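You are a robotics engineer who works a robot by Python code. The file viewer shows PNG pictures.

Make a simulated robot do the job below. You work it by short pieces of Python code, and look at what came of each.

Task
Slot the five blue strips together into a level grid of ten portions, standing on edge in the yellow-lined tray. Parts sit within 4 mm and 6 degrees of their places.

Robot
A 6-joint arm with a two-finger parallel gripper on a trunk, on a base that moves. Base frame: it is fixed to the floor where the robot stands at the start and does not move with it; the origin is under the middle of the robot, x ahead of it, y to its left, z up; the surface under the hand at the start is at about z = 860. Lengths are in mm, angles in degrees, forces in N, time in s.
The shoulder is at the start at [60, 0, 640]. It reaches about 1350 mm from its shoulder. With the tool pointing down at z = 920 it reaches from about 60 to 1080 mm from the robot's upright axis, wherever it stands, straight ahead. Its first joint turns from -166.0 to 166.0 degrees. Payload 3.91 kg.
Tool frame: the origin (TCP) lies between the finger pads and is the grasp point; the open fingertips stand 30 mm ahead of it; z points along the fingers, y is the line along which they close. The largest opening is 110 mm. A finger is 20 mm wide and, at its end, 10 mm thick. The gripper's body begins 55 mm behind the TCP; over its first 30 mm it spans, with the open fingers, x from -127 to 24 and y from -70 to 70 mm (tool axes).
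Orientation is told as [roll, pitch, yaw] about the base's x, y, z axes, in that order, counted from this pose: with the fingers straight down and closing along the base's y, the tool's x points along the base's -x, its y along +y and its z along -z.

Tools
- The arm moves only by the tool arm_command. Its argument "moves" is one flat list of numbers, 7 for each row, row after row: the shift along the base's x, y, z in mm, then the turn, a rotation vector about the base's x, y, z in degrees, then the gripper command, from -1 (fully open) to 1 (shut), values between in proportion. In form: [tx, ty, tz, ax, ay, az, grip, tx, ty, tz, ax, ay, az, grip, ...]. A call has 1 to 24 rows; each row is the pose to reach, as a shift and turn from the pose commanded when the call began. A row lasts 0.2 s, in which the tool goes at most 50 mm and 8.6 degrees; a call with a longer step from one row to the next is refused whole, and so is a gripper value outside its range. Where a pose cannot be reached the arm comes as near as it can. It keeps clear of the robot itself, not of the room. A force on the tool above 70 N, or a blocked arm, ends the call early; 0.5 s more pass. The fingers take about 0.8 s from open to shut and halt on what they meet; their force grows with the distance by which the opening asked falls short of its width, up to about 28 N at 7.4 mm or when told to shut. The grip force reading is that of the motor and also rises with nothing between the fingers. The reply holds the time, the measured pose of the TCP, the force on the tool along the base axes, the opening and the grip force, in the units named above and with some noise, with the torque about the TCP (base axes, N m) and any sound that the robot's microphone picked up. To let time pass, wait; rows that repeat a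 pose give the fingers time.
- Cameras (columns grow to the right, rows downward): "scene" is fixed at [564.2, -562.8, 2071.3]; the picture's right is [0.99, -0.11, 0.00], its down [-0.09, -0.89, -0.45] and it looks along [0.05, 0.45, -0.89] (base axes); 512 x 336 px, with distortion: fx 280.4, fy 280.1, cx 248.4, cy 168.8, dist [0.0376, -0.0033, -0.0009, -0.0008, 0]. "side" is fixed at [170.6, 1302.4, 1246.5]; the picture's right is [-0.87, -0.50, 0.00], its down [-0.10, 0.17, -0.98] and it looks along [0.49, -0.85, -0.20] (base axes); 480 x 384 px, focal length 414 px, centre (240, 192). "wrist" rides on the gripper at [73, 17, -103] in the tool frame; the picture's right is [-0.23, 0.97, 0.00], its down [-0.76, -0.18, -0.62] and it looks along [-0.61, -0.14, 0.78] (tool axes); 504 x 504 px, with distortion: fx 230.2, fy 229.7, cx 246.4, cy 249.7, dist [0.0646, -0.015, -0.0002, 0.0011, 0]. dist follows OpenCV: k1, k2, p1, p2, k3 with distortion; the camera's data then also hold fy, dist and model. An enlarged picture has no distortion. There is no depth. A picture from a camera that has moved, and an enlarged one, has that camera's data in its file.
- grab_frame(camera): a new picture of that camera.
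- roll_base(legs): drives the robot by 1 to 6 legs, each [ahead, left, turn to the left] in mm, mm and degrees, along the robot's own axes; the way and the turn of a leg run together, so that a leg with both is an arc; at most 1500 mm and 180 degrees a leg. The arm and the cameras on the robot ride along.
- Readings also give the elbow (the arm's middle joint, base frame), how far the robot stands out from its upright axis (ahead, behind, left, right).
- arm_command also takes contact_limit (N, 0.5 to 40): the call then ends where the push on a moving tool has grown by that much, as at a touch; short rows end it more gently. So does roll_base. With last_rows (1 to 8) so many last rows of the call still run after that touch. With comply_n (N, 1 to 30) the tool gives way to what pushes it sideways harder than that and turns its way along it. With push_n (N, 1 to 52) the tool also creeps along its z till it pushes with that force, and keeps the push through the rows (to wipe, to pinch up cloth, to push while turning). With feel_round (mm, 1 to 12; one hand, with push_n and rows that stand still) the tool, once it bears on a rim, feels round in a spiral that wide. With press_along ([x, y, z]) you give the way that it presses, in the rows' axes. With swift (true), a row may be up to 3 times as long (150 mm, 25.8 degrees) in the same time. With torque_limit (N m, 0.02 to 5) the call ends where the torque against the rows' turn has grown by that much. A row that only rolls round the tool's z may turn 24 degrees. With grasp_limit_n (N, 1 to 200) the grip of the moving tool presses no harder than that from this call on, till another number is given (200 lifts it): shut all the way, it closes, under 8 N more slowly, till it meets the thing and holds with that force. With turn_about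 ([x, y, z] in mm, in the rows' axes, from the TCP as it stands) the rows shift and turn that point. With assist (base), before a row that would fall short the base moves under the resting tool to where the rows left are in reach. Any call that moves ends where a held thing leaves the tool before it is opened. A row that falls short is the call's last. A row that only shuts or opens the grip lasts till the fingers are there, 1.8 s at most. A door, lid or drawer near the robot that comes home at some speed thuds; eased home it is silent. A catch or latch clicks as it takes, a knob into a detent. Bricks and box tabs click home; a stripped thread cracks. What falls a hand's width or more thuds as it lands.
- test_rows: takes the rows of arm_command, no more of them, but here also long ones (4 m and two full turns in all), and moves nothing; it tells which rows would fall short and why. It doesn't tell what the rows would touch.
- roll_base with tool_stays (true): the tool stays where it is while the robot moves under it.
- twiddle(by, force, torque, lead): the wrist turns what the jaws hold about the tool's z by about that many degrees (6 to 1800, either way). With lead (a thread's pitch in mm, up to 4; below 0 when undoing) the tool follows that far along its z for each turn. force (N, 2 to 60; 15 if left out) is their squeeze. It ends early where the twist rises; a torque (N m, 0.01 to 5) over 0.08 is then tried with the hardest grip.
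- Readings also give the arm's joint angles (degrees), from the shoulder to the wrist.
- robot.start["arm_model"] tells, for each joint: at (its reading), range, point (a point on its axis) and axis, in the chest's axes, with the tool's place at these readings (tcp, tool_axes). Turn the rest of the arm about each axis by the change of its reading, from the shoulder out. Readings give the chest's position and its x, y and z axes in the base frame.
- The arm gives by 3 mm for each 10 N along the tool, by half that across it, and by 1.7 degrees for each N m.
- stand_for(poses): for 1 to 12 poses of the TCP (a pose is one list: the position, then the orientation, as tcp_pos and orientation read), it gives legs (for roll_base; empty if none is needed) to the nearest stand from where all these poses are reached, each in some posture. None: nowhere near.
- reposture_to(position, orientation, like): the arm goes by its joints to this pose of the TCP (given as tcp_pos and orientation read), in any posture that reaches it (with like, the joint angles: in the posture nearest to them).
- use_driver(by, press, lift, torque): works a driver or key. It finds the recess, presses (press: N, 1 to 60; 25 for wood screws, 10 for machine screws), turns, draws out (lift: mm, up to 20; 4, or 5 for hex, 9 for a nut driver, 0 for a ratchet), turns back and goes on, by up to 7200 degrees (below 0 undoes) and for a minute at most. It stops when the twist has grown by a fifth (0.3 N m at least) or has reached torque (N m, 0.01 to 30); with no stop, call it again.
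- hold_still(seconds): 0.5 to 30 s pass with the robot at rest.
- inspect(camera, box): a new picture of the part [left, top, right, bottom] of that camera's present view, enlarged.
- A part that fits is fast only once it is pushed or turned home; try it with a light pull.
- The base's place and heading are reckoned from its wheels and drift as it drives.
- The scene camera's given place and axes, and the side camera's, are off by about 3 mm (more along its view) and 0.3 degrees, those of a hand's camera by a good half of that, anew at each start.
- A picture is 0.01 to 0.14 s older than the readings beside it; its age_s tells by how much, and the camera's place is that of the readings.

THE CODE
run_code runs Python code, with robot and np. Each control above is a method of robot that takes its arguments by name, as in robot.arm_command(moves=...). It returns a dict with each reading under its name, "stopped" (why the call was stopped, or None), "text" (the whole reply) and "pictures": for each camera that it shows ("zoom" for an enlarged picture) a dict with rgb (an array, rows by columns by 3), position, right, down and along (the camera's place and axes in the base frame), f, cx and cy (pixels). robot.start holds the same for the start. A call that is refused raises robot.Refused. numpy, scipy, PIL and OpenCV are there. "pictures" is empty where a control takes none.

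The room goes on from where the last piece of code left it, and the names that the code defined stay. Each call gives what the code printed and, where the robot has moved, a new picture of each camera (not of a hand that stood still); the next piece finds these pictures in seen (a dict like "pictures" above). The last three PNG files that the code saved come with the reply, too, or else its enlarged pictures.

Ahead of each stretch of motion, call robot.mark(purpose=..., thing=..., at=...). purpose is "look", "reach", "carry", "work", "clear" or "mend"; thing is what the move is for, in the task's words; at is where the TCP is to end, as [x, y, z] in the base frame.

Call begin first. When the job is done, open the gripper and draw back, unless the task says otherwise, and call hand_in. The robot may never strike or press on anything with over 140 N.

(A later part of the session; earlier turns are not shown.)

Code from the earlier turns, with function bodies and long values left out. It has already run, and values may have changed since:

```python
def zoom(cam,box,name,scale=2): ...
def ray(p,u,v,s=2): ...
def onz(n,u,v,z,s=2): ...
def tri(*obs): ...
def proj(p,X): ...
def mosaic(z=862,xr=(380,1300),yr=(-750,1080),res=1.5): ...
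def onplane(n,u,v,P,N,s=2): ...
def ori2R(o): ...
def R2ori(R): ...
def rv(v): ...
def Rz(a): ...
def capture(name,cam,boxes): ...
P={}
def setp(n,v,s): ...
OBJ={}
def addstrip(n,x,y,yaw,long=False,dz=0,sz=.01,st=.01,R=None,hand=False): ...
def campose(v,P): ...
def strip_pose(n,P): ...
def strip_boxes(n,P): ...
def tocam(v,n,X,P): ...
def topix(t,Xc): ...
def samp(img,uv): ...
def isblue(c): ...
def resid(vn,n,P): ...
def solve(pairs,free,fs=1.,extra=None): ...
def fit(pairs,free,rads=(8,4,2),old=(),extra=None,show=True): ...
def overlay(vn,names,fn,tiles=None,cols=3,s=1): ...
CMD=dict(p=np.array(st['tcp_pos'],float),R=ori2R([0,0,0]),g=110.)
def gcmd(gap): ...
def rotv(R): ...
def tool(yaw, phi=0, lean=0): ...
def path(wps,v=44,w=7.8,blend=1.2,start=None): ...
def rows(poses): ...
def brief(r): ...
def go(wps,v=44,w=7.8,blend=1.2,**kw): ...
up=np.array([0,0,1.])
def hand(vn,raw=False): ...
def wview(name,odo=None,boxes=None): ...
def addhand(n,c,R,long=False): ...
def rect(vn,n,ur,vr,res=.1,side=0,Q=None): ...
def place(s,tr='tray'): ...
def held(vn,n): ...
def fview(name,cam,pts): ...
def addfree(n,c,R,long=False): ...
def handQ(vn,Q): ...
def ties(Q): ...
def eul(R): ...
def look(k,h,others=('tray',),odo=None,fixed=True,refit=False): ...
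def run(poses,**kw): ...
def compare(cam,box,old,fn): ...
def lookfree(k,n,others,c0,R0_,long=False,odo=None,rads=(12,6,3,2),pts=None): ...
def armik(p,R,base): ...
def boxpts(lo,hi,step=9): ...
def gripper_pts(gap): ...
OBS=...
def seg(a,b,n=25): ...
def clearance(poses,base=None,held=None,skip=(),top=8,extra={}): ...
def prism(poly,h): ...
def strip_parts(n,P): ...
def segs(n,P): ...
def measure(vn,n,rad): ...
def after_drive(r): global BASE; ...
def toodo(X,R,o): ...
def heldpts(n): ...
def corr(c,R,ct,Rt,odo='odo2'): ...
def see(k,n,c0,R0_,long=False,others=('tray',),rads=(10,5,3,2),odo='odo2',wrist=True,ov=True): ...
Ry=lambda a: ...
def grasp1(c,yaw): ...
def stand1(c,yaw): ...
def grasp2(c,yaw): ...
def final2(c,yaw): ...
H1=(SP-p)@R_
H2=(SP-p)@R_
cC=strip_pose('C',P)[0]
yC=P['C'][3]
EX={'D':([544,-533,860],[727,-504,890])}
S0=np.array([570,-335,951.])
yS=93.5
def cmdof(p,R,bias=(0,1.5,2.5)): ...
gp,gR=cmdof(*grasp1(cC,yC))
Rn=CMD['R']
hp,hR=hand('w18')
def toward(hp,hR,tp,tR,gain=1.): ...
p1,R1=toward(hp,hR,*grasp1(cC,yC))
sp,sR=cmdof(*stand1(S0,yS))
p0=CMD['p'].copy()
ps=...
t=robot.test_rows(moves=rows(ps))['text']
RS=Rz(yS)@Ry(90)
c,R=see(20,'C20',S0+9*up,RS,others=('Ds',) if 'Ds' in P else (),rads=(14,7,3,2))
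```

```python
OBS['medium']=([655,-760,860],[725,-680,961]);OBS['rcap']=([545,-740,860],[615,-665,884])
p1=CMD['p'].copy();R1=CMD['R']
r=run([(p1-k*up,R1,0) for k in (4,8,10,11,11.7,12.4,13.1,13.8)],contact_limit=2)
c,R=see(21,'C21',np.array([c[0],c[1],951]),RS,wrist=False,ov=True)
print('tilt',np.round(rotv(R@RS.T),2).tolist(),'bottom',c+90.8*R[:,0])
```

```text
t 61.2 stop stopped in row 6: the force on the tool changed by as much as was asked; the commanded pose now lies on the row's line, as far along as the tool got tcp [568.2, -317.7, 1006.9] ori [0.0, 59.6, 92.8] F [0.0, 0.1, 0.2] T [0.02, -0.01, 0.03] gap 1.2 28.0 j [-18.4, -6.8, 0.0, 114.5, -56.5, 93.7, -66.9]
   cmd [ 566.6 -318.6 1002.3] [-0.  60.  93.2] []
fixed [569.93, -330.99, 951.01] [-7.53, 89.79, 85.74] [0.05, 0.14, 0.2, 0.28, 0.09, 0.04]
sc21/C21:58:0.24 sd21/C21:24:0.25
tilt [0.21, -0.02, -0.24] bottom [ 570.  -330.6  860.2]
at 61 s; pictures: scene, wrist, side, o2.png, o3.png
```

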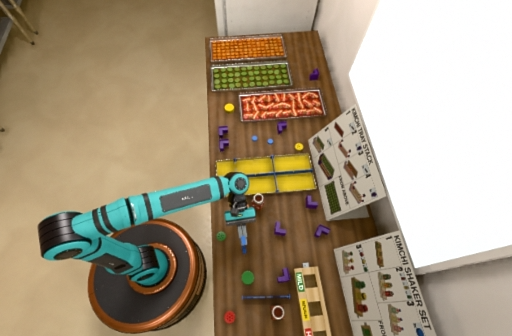

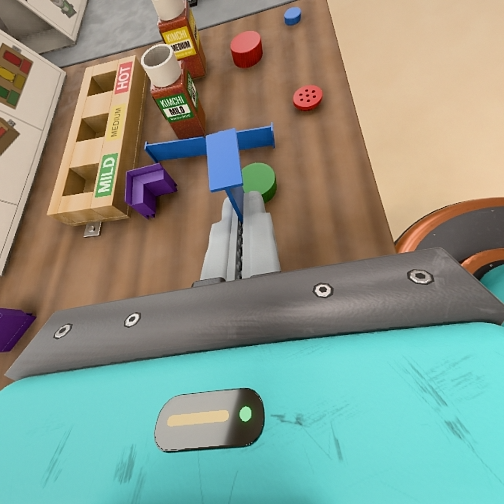

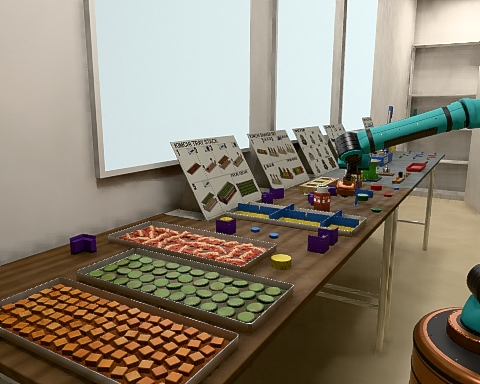

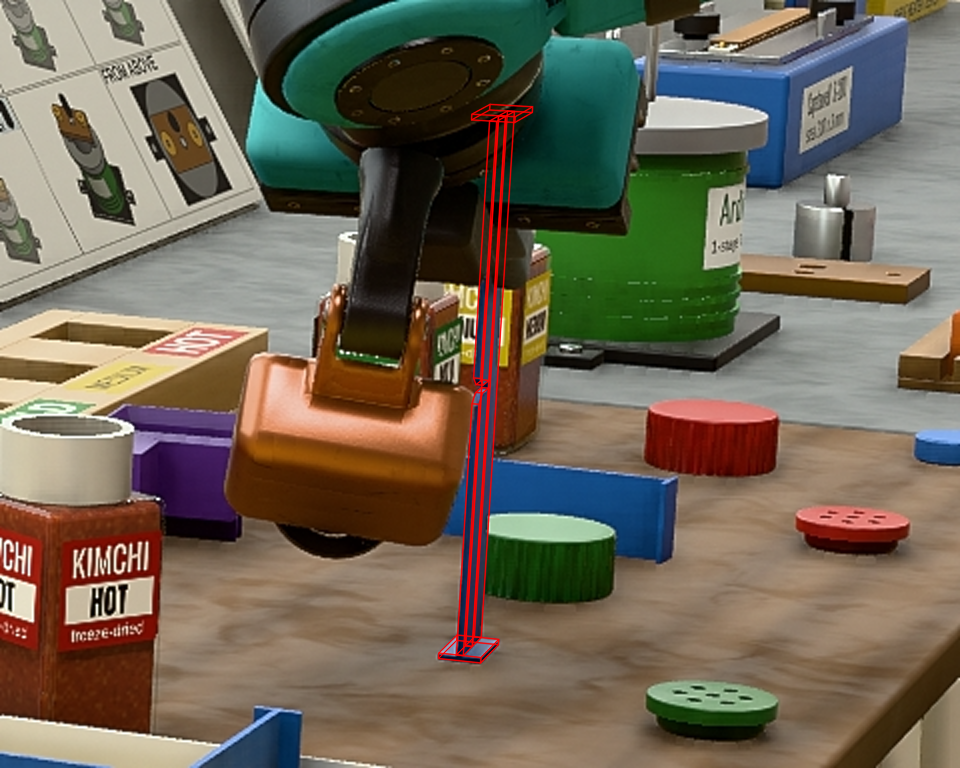

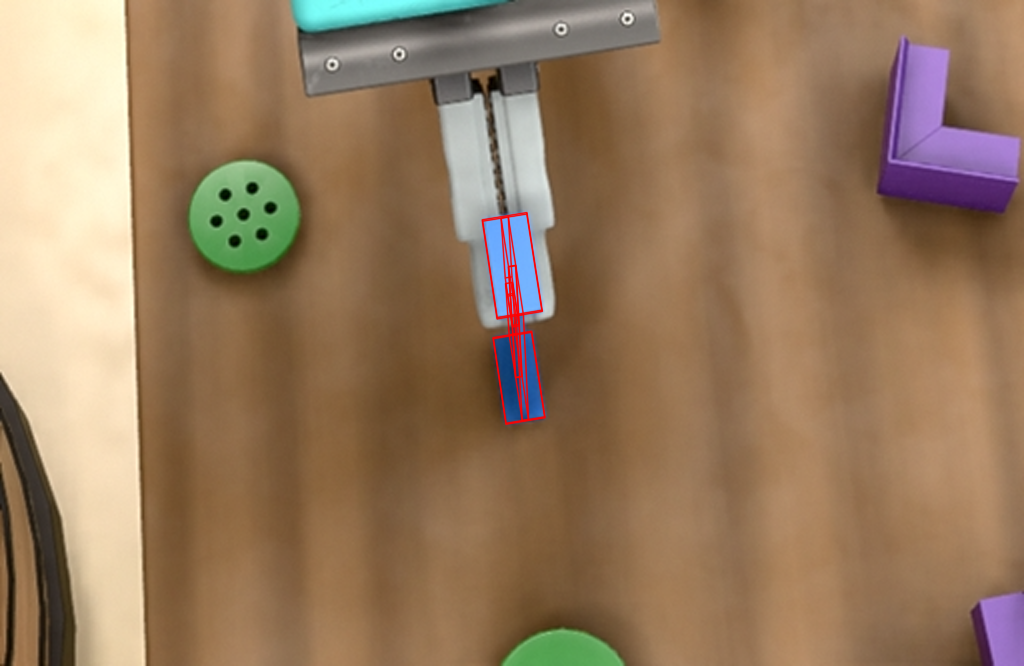

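```python
robot.mark(purpose='clear',thing='third short blue strip',at=CMD['p'].tolist())
r=run([(CMD['p'].copy(),CMD['R'],36)])
c,R=see(22,'C22',c,RS,wrist=False,ov=True)
print('tilt',np.round(rotv(R@RS.T),2).tolist(),'bottom',c+90.8*R[:,0])
cS=np.array([c[0],c[1],950.9]); yS1=yS+rotv(R@RS.T)[2]
g2,g2R=cmdof(*grasp2(cS,yS1)); via,viaR=cmdof(cS+72*up,tool(yS1,5))
ps=path([(via,viaR,60),(g2+5*up,g2R,44)],w=7.8,blend=3)
EX2=dict(EX,stand=(cmdof(cS,RS)[0]-[8,16,88],cmdof(cS,RS)[0]+[8,16,91]))
clearance(ps,extra=EX2); t=robot.test_rows(moves=rows(ps))['text'];print(t,len(ps))
```

```text
t 62.5 stop None tcp [568.3, -319.3, 1006.4] ori [0.1, 59.6, 92.9] F [-0.2, 0.2, -0.7] T [0.0, 0.0, -0.03] gap 36.1 0.0 j [-18.3, -6.9, 0.0, 114.5, -56.5, 93.6, -67.0]
   cmd [ 566.6 -318.6 1002.3] [-0.  60.  93.2] ['mean force: [0.23, 0.15, 0.27]']
fixed [569.87, -331.06, 951.06] [161.92, 89.93, -104.82] [0.05, 0.12, 0.19, 0.25, 0.08, 0.04]
sc22/C22:84:0.49 sd22/C22:26:0.23
tilt [-0.06, 0.02, -0.23] bottom [ 569.8 -331.2  860.3]
joints [ -17.7   -9.8  105.2  -54.    83.4 -124.2] [ 26.5   0.9 114.7  62.3 108.7 -68. ] max step [3.4 1.5 1.7 7.6 3.3 4.3]
   [('fing', 'stand', 10, 0), ('orange', 'hot', 14, 0), ('cam', 'D', 22, 18), ('cam', 'gcap', 27, 18), ('body', 'stand', 30, 12), ('orange', 'stand', 45, 16), ('cam', 'tabA', 47, 18), ('wrist', 'mild', 58, 18)]
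every row is in reach 19
at 63 s; pictures: scene, wrist, side, o2.png, o3.png
```

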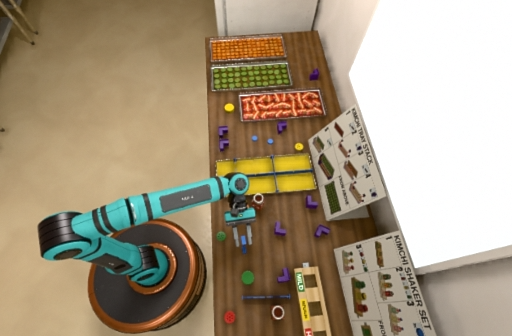

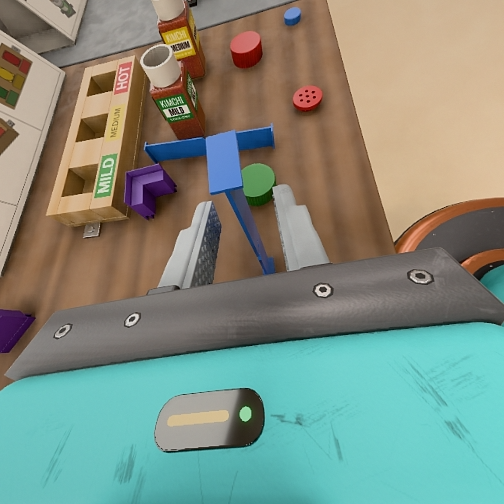

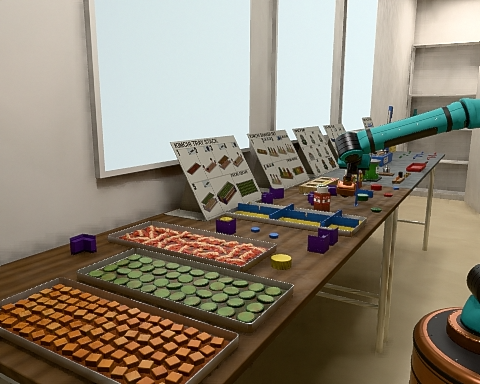

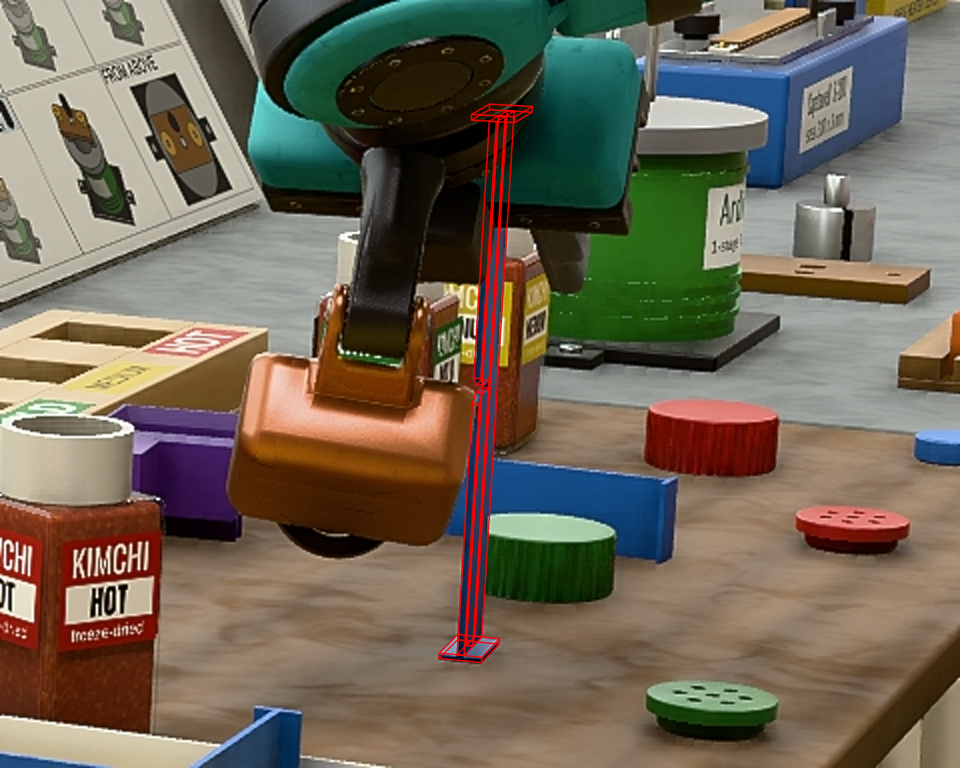

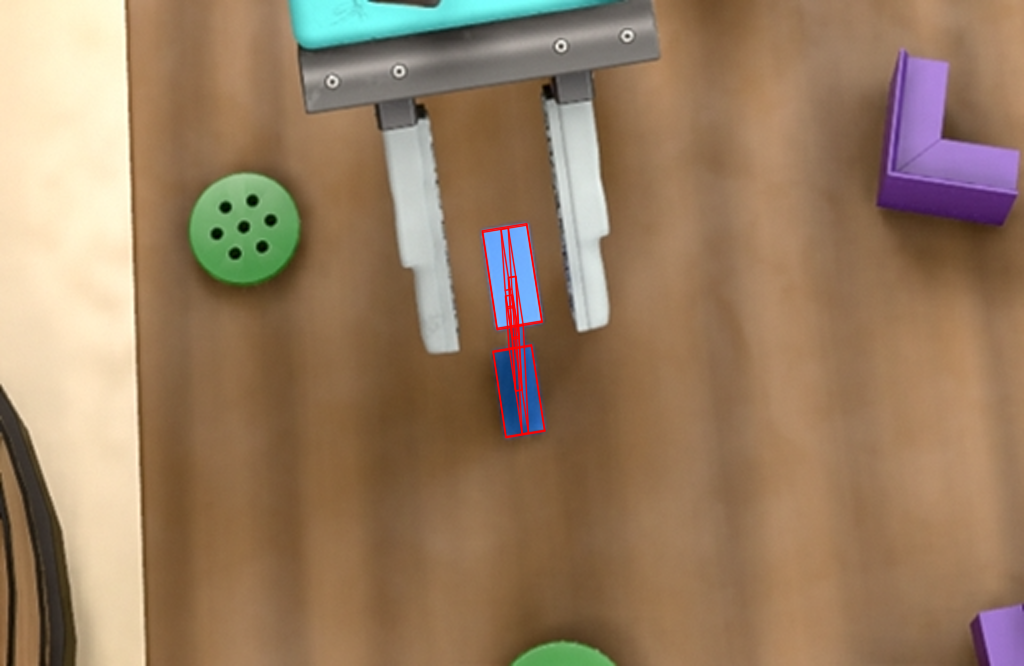

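```python
def swing(cS,y,dp=np.zeros(3),dR=np.eye(3),end=5):
    g2,g2R=cmdof(*grasp2(cS,y),bias=(0,3,3)); via,viaR=cmdof(cS+72*up,tool(y,5))
    ps=path([(via,viaR,60),(g2+dp+end*up,dR@g2R,44)],w=7.8,blend=3)
    n=len(ps); gs=[48,56]+[60]*(n-6)+[54,46,38,30]
    return [(p,R,g) for (p,R,_),g in zip(ps,gs)],g2
ps,g2=swing(cS,yS1)
robot.mark(purpose='reach',thing='third short blue strip',at=g2.tolist())
r=run(ps)
c,R=see(23,'C23',c,RS,others=())
hp,hR=hand('w23'); tp,tR=grasp2(cS,yS1); print(tp-hp,np.round(rotv(tR@hR.T),2).tolist())
```

```text
t 67.5 stop None tcp [569.0, -360.0, 986.4] ori [1.1, -75.4, 91.7] F [-0.3, 0.9, 0.0] T [-0.01, 0.02, 0.01] gap 30.2 0.1 j [26.7, 0.5, 0.0, 114.8, 62.8, 109.0, -123.7]
   cmd [ 568.8 -360.1  982.9] [  0.  -75.   92.9] []
fixed [569.92, -330.9, 950.83] [-128.6, 89.97, -35.53] [0.15, 0.58, 0.25, 0.27, 0.39, 0.11]
tcp by camera [ 571.9 -354.5  988.4] [1.4, -75.38, 91.7]
all   [569.93, -330.93, 950.85] [-160.18, 89.96, -67.19] [0.11, 0.42, 0.21, 0.17, 0.28, 0.07]
hand [ 570.  -354.5  988.4] [  1.2 -75.4  91.9] in tool [30.4 -1.4 32.2] [ 1.7 -0.4 -0.1  0.   0.1 -0. ]
sc23/C23:44:0.48 sd23/C23:37:0.04 w23/C23:29:0.01
[ 1.2  0.9 -7.5] [-0.36, -0.33, 0.17]
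at 67 s; pictures: scene, wrist, side, o2.png, o3.png, o1.png
```

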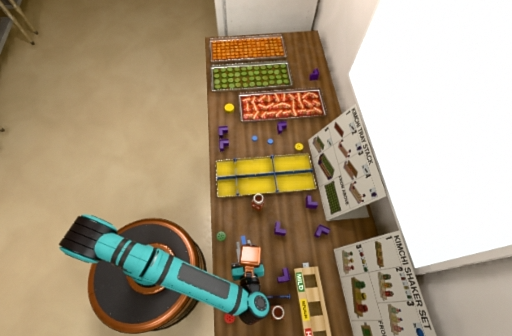

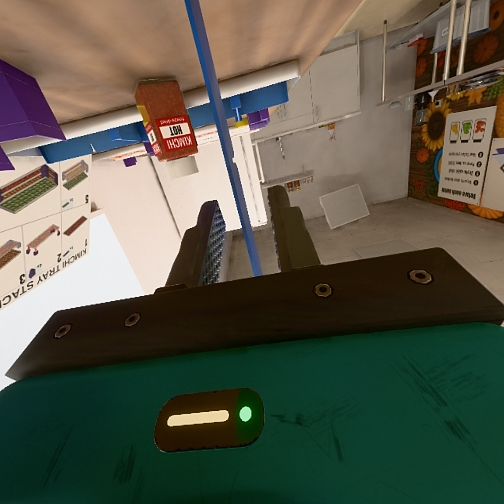

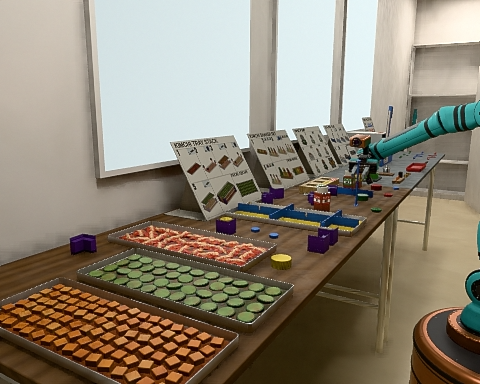

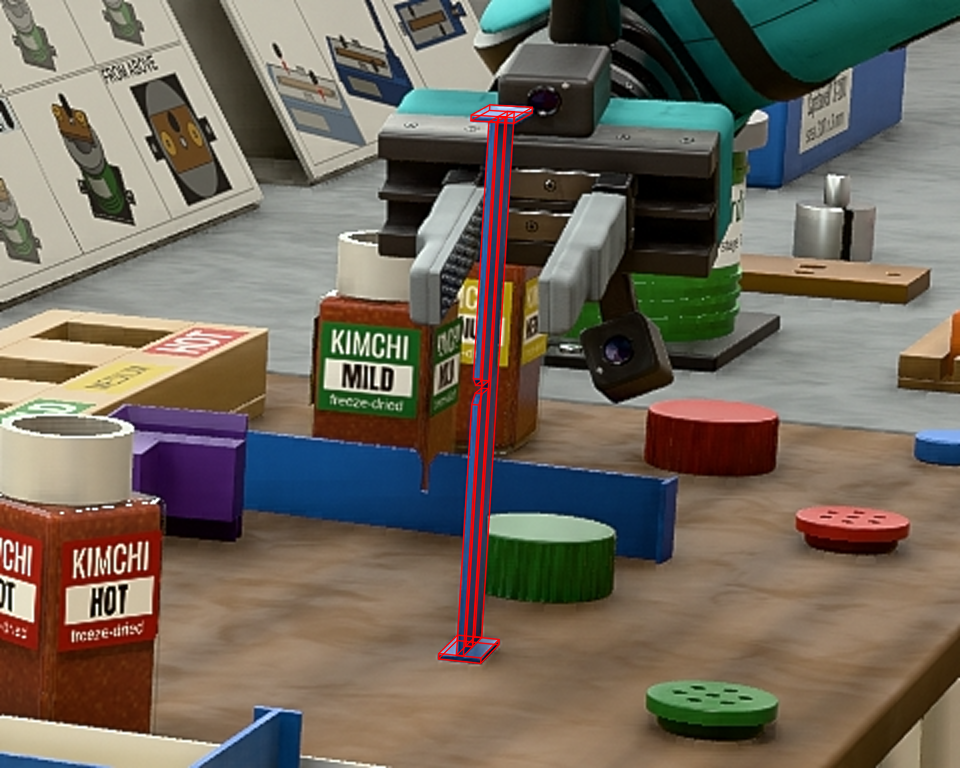

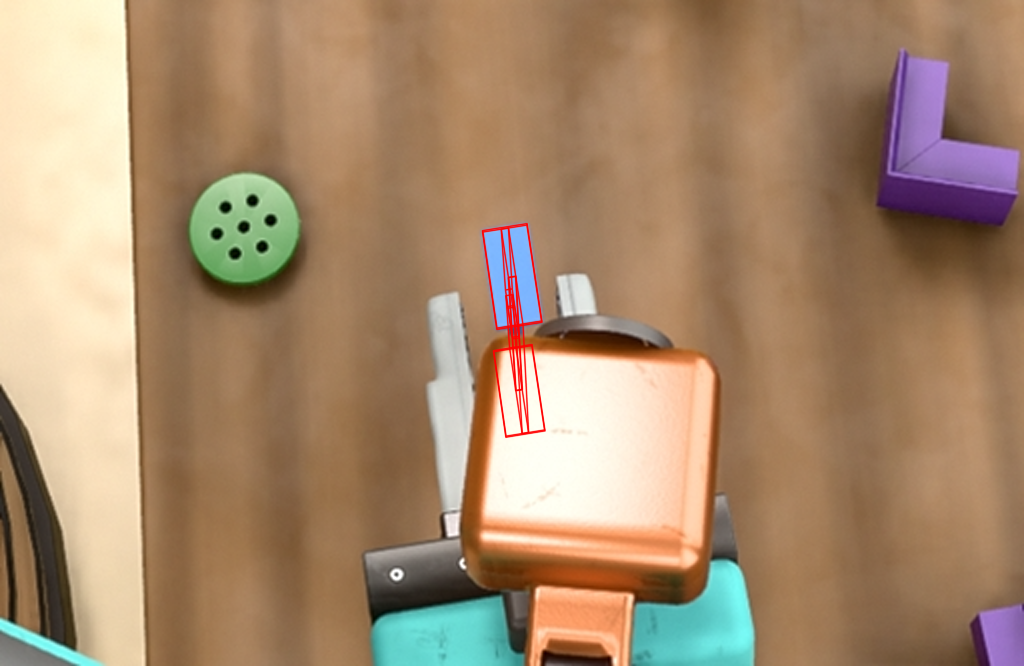

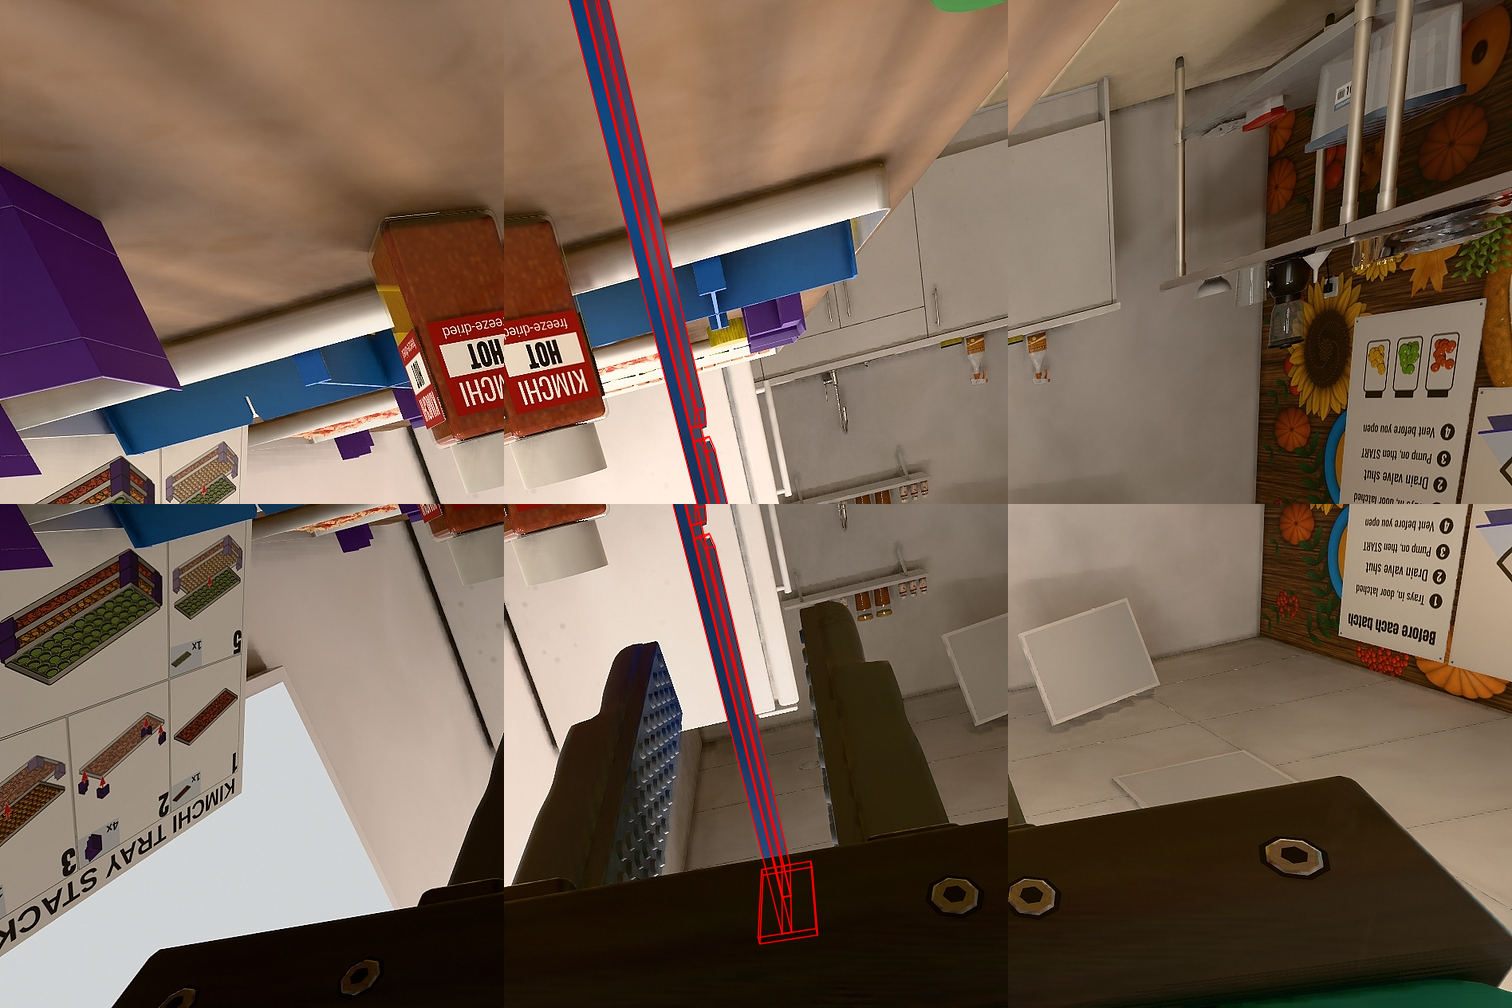

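```python
p1,R1=toward(hp,hR,tp,tR,.8); G2=(p1.copy(),R1.copy(),cS.copy(),yS1)
p0=CMD['p'].copy()
r=run([(.5*(p0+p1),R1,22),(p1,R1,14),(p1,R1,0)])
c,R=see(24,'C24',c,RS,others=(),ov=False); print('tilt',np.round(rotv(R@RS.T),2).tolist())
cL,RL1=strip_pose('L1',P); yT=P['L1'][3]-90
slotC=cL-135.3*RL1[:,0]; slotD=cL+45.1*RL1[:,0]; print(slotC,slotD,place(136.1)[0],place(-44.3)[0])
fp,fR=cmdof(*final2(slotC,yT),bias=(-1,1.5,3))
p0=CMD['p'].copy()
ps=path([(p0+35*up,CMD['R'],0),([690,-300,1075],tool(92,38),0),([815,-70,1030],tool(yT,-8),0),(fp+85*up,fR,0),(fp+38*up,fR,0)],v=40,blend=.9)
clearance(ps,held=H2,extra=EX); t=robot.test_rows(moves=rows(ps))['text'];print(t,len(ps))
```

```text
t 68.8 stop None tcp [571.1, -360.9, 980.5] ori [-0.2, -75.0, 93.5] F [-0.3, -0.5, -0.4] T [-0.02, -0.01, 0.03] gap 0.9 28.2 j [26.5, 0.9, 0.0, 115.0, 62.1, 108.6, -124.8]
   cmd [ 570.  -359.2  975.4] [ -0.9 -74.7  93.9] []
fixed [570.26, -330.48, 951.21] [-17.13, 89.49, 76.14] [0.18, 0.71, 0.28, 0.28, 0.49, 0.12]
tcp by camera [ 571.6 -354.6  980.8] [-0.16, -74.98, 93.71]
all   [570.4, -331.14, 950.96] [-87.1, 89.77, 6.09] [0.12, 0.49, 0.22, 0.21, 0.33, 0.07]
hand [ 571.3 -354.7  980.8] [ -0.  -75.   93.6] in tool [22.7 -0.6 30.5] [ 0.3 -0.  -0.1  0.   0.   0. ]
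sc24/C24:43:0.48 sd24/C24:37:0.22 w24/C24:17:0.06
tilt [0.03, -0.23, -0.31]
[836.1  -1.5 878.9] [655.8   0.9 878.9] [836.2  -1.    0. ] [655.8   1.5   0. ]
joints [ -26.4    0.1   66.1  -13.3   87.7 -123.5] [ 26.4  26.4 113.8  62.4 109.  -62.1] max step [4.8 3.3 4.6 6.7 3.9 5.2]
   [('held', 'grid', 4, 17), ('fing', 'grid', 10, 17), ('held', 'tabA', 11, 0), ('held', 'ytray', 19, 17), ('fing', 'ytray', 25, 17), ('cam', 'D', 32, 0), ('cam', 'gcap', 36, 0), ('held', 'p2', 40, 17)]
every row is in reach 18
at 69 s; pictures: scene, wrist, side, 305_zoom.png, 306_zoom.png, 307_zoom.png
```

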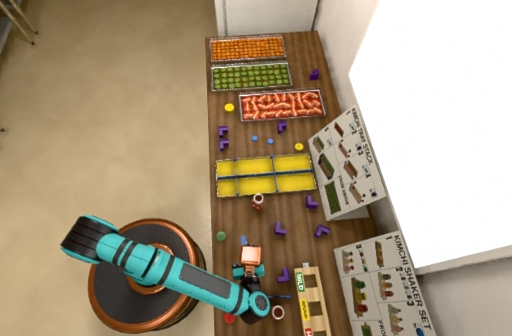

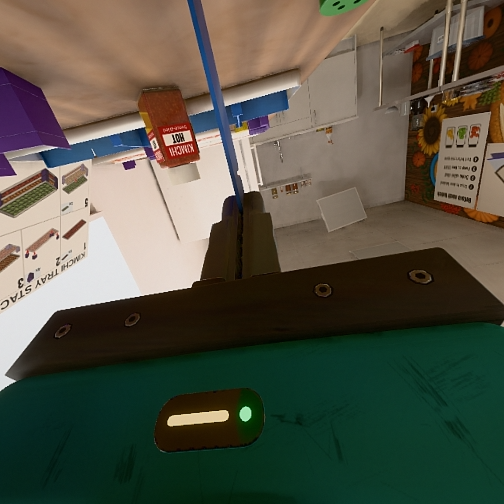

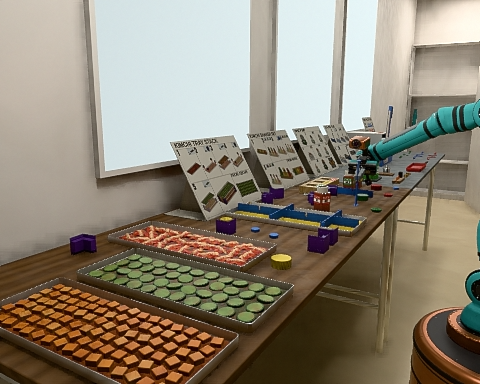

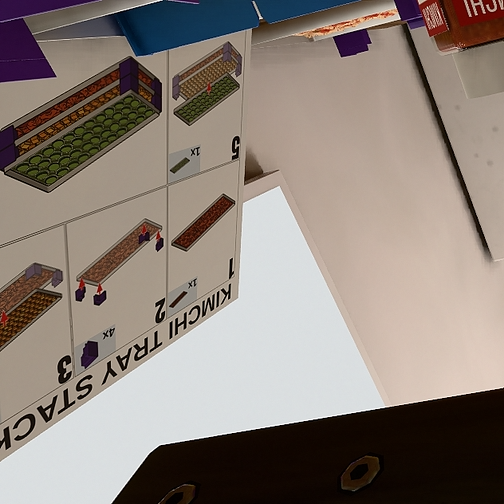

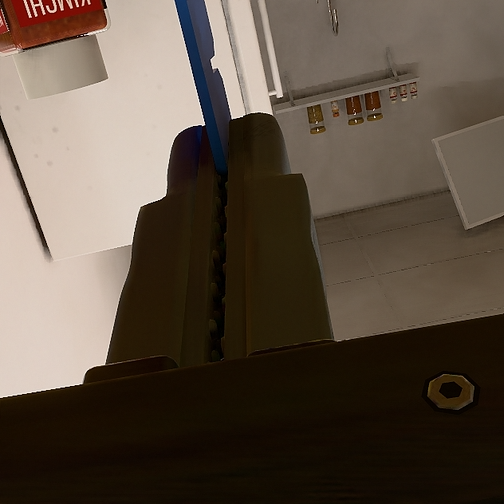

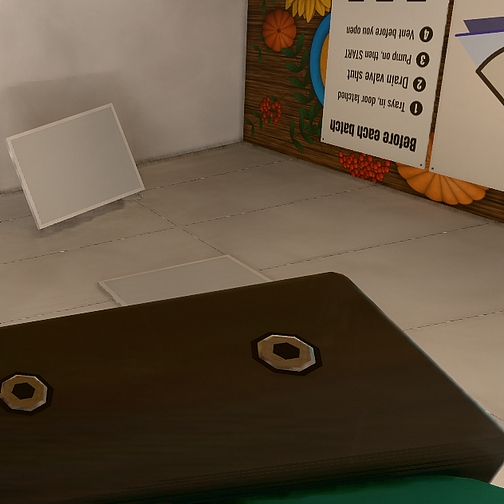

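```python
robot.mark(purpose='carry',thing='third short blue strip',at=fp.tolist())
r=run(ps)
RF=Rz(yT)@Ry(180)
def report(c,R,slot):
    print('err',np.round(Rz(-(yT-90))@(c-slot),2).tolist(),'rot',np.round(rotv(R@RF.T),2).tolist())
c,R=see(25,'C25',slotC+38*up,RF,others=('tray','L1','B1'),rads=(14,7,3,2)); report(c,R,slotC)
```

```text
t 73.6 stop None tcp [838.1, 20.2, 941.6] ori [0.3, 14.6, 88.9] F [-0.1, -0.3, -0.8] T [-0.02, 0.02, -0.03] gap 0.9 27.8 j [-26.0, 26.0, 0.0, 69.6, -12.9, 91.1, -62.4]
   cmd [837.5  21.8 936.4] [-0.  15.  88.9] []
fixed [839.18, -0.83, 920.27] [179.82, 0.43, -90.64] [0.1, 0.22, 0.11, 0.09, 0.11, 0.36]
tcp by camera [840.7  27.1 942.1] [0.22, 14.54, 89.15]
all   [839.04, -0.88, 920.31] [-179.86, 0.37, -90.73] [0.07, 0.1, 0.11, 0.04, 0.1, 0.08]
hand [839.3  28.8 942.3] [ 0.3 14.5 89.1] in tool [23.2 -0.4 28.7] [ 1.6  1.1  0.3 -0.   0.1  0.1]
sc25/C25:29:0.25 sd25/C25:25:0.24 w25/tray:50:0.19 w25/L1:133:0.01 w25/B1:85:0.28 w25/C25:39:0.06
err [2.89, 0.62, 41.36] rot [0.37, -0.15, 0.01]
at 74 s; pictures: scene, wrist, side, o2.png, o3.png, o1.png
```

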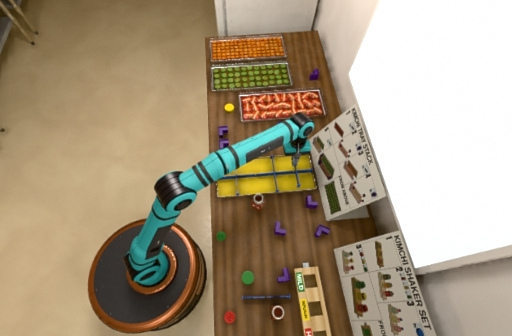

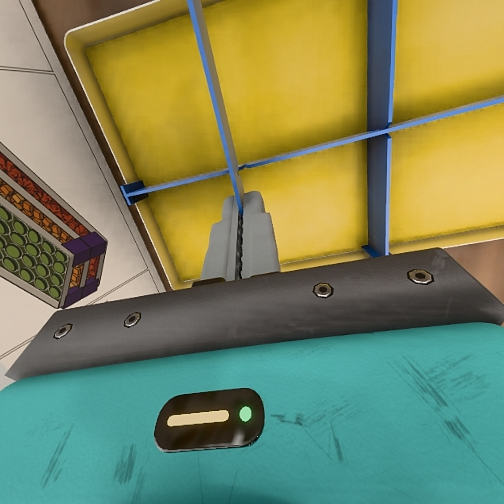

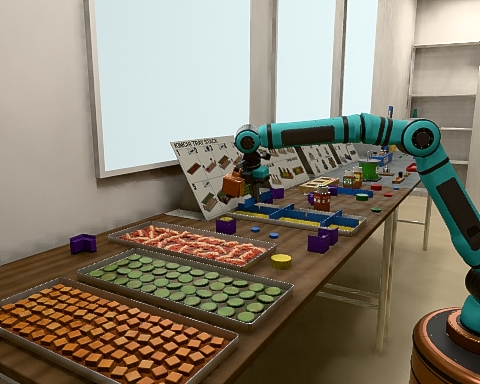

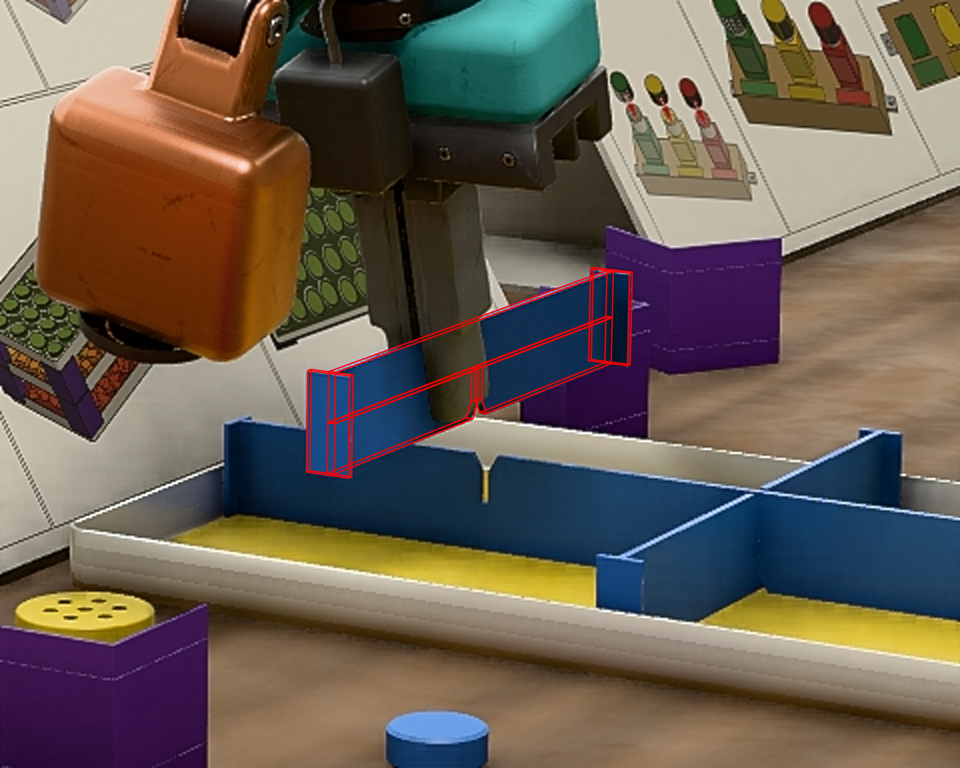

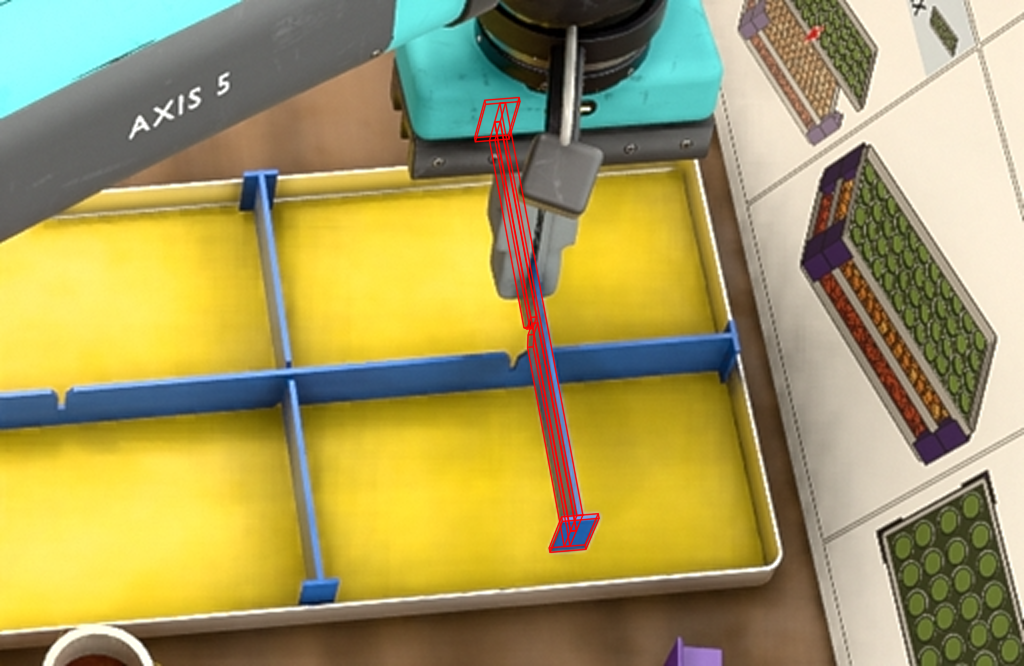

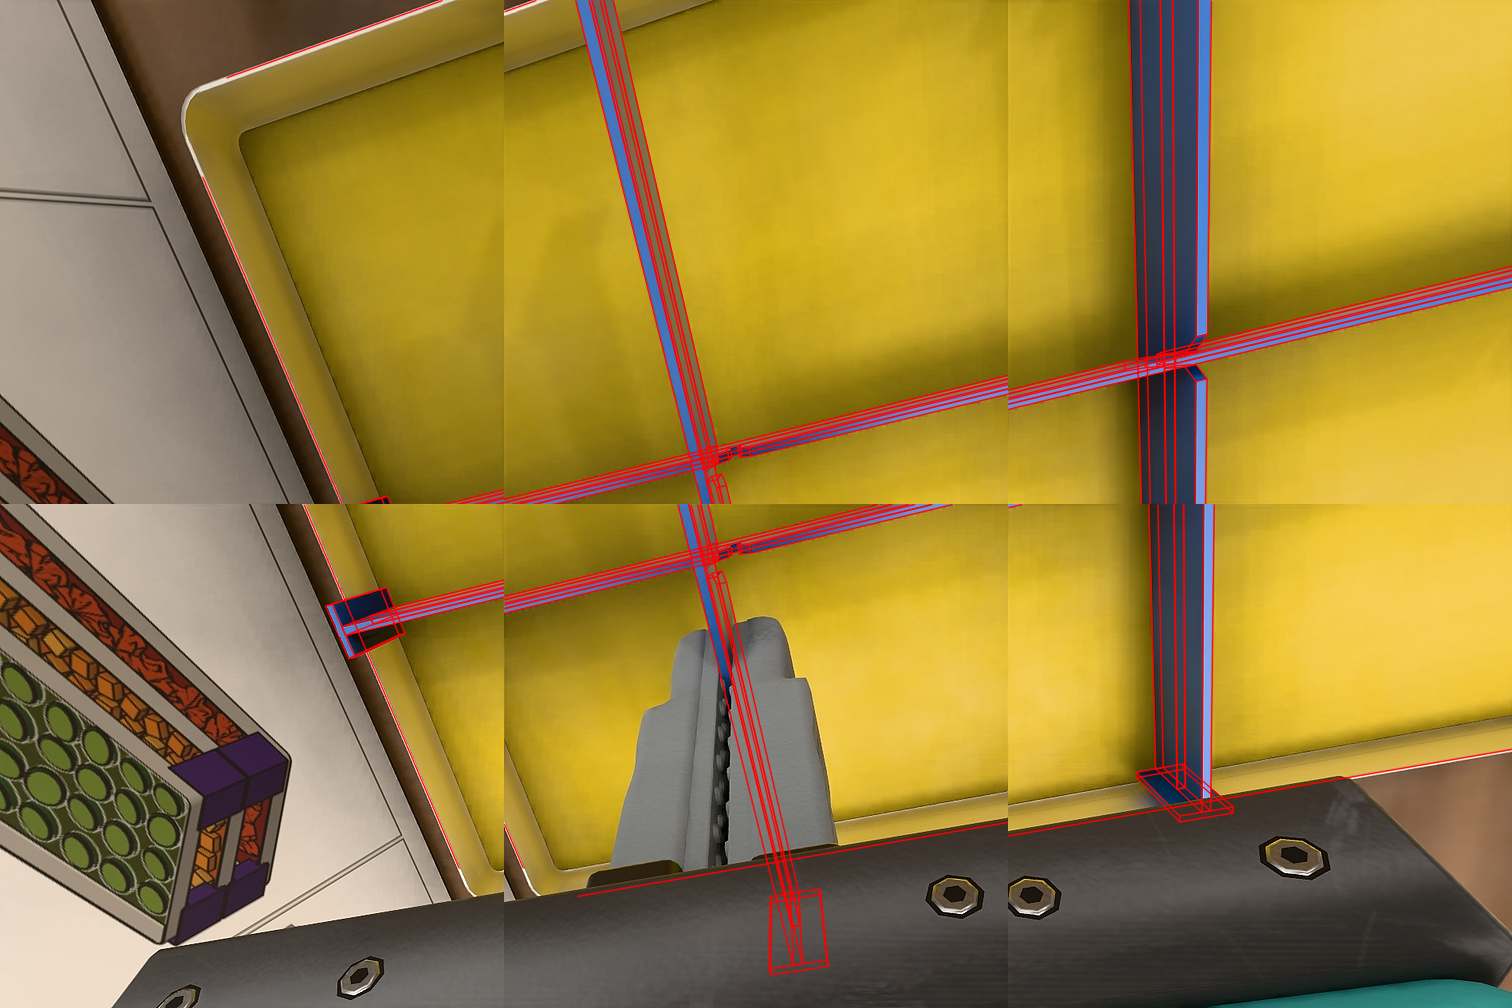

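```python
p1=CMD['p']+[-2.7,-.3,0];R1=CMD['R']
r=run([(p1-k*up,R1,0) for k in (2,6,10,14,18,21,22.5)],contact_limit=2.5)
c,R=see(26,'C26',slotC+(41.3+CMD['p'][2]-p1[2])*up,RF,others=('tray','L1','B1')); report(c,R,slotC)
```

```text
t 75.4 stop None tcp [835.8, 20.1, 918.9] ori [0.3, 14.6, 88.9] F [0.3, 0.0, -0.6] T [-0.03, 0.02, -0.03] gap 0.9 27.6 j [-26.2, 25.8, 0.0, 72.3, -12.9, 88.8, -61.7]
   cmd [834.8  21.5 913.9] [-0.  15.  88.9] []
fixed [835.75, 0.49, 897.38] [179.53, 0.27, -90.76] [0.1, 0.23, 0.11, 0.11, 0.09, 0.38]
tcp by camera [836.4  29.2 920.1] [0.37, 14.7, 89.24]
all   [835.59, 0.56, 897.43] [-179.92, 0.29, -90.76] [0.06, 0.08, 0.11, 0.04, 0.08, 0.09]
hand [835.8  30.3 919.5] [ 0.4 14.5 89.1] in tool [23.2 -0.4 28.8] [ 0.8  0.2  0.9 -0.2  0.   0.2]
sc26/C26:31:0.20 sd26/C26:21:0.06 w26/tray:36:0.35 w26/L1:150:0.02 w26/B1:80:0.23 w26/C26:41:0.02
err [-0.58, 2.02, 18.48] rot [0.28, -0.08, -0.01]
at 75 s; pictures: scene, wrist, side, o2.png, o3.png, o1.png
```

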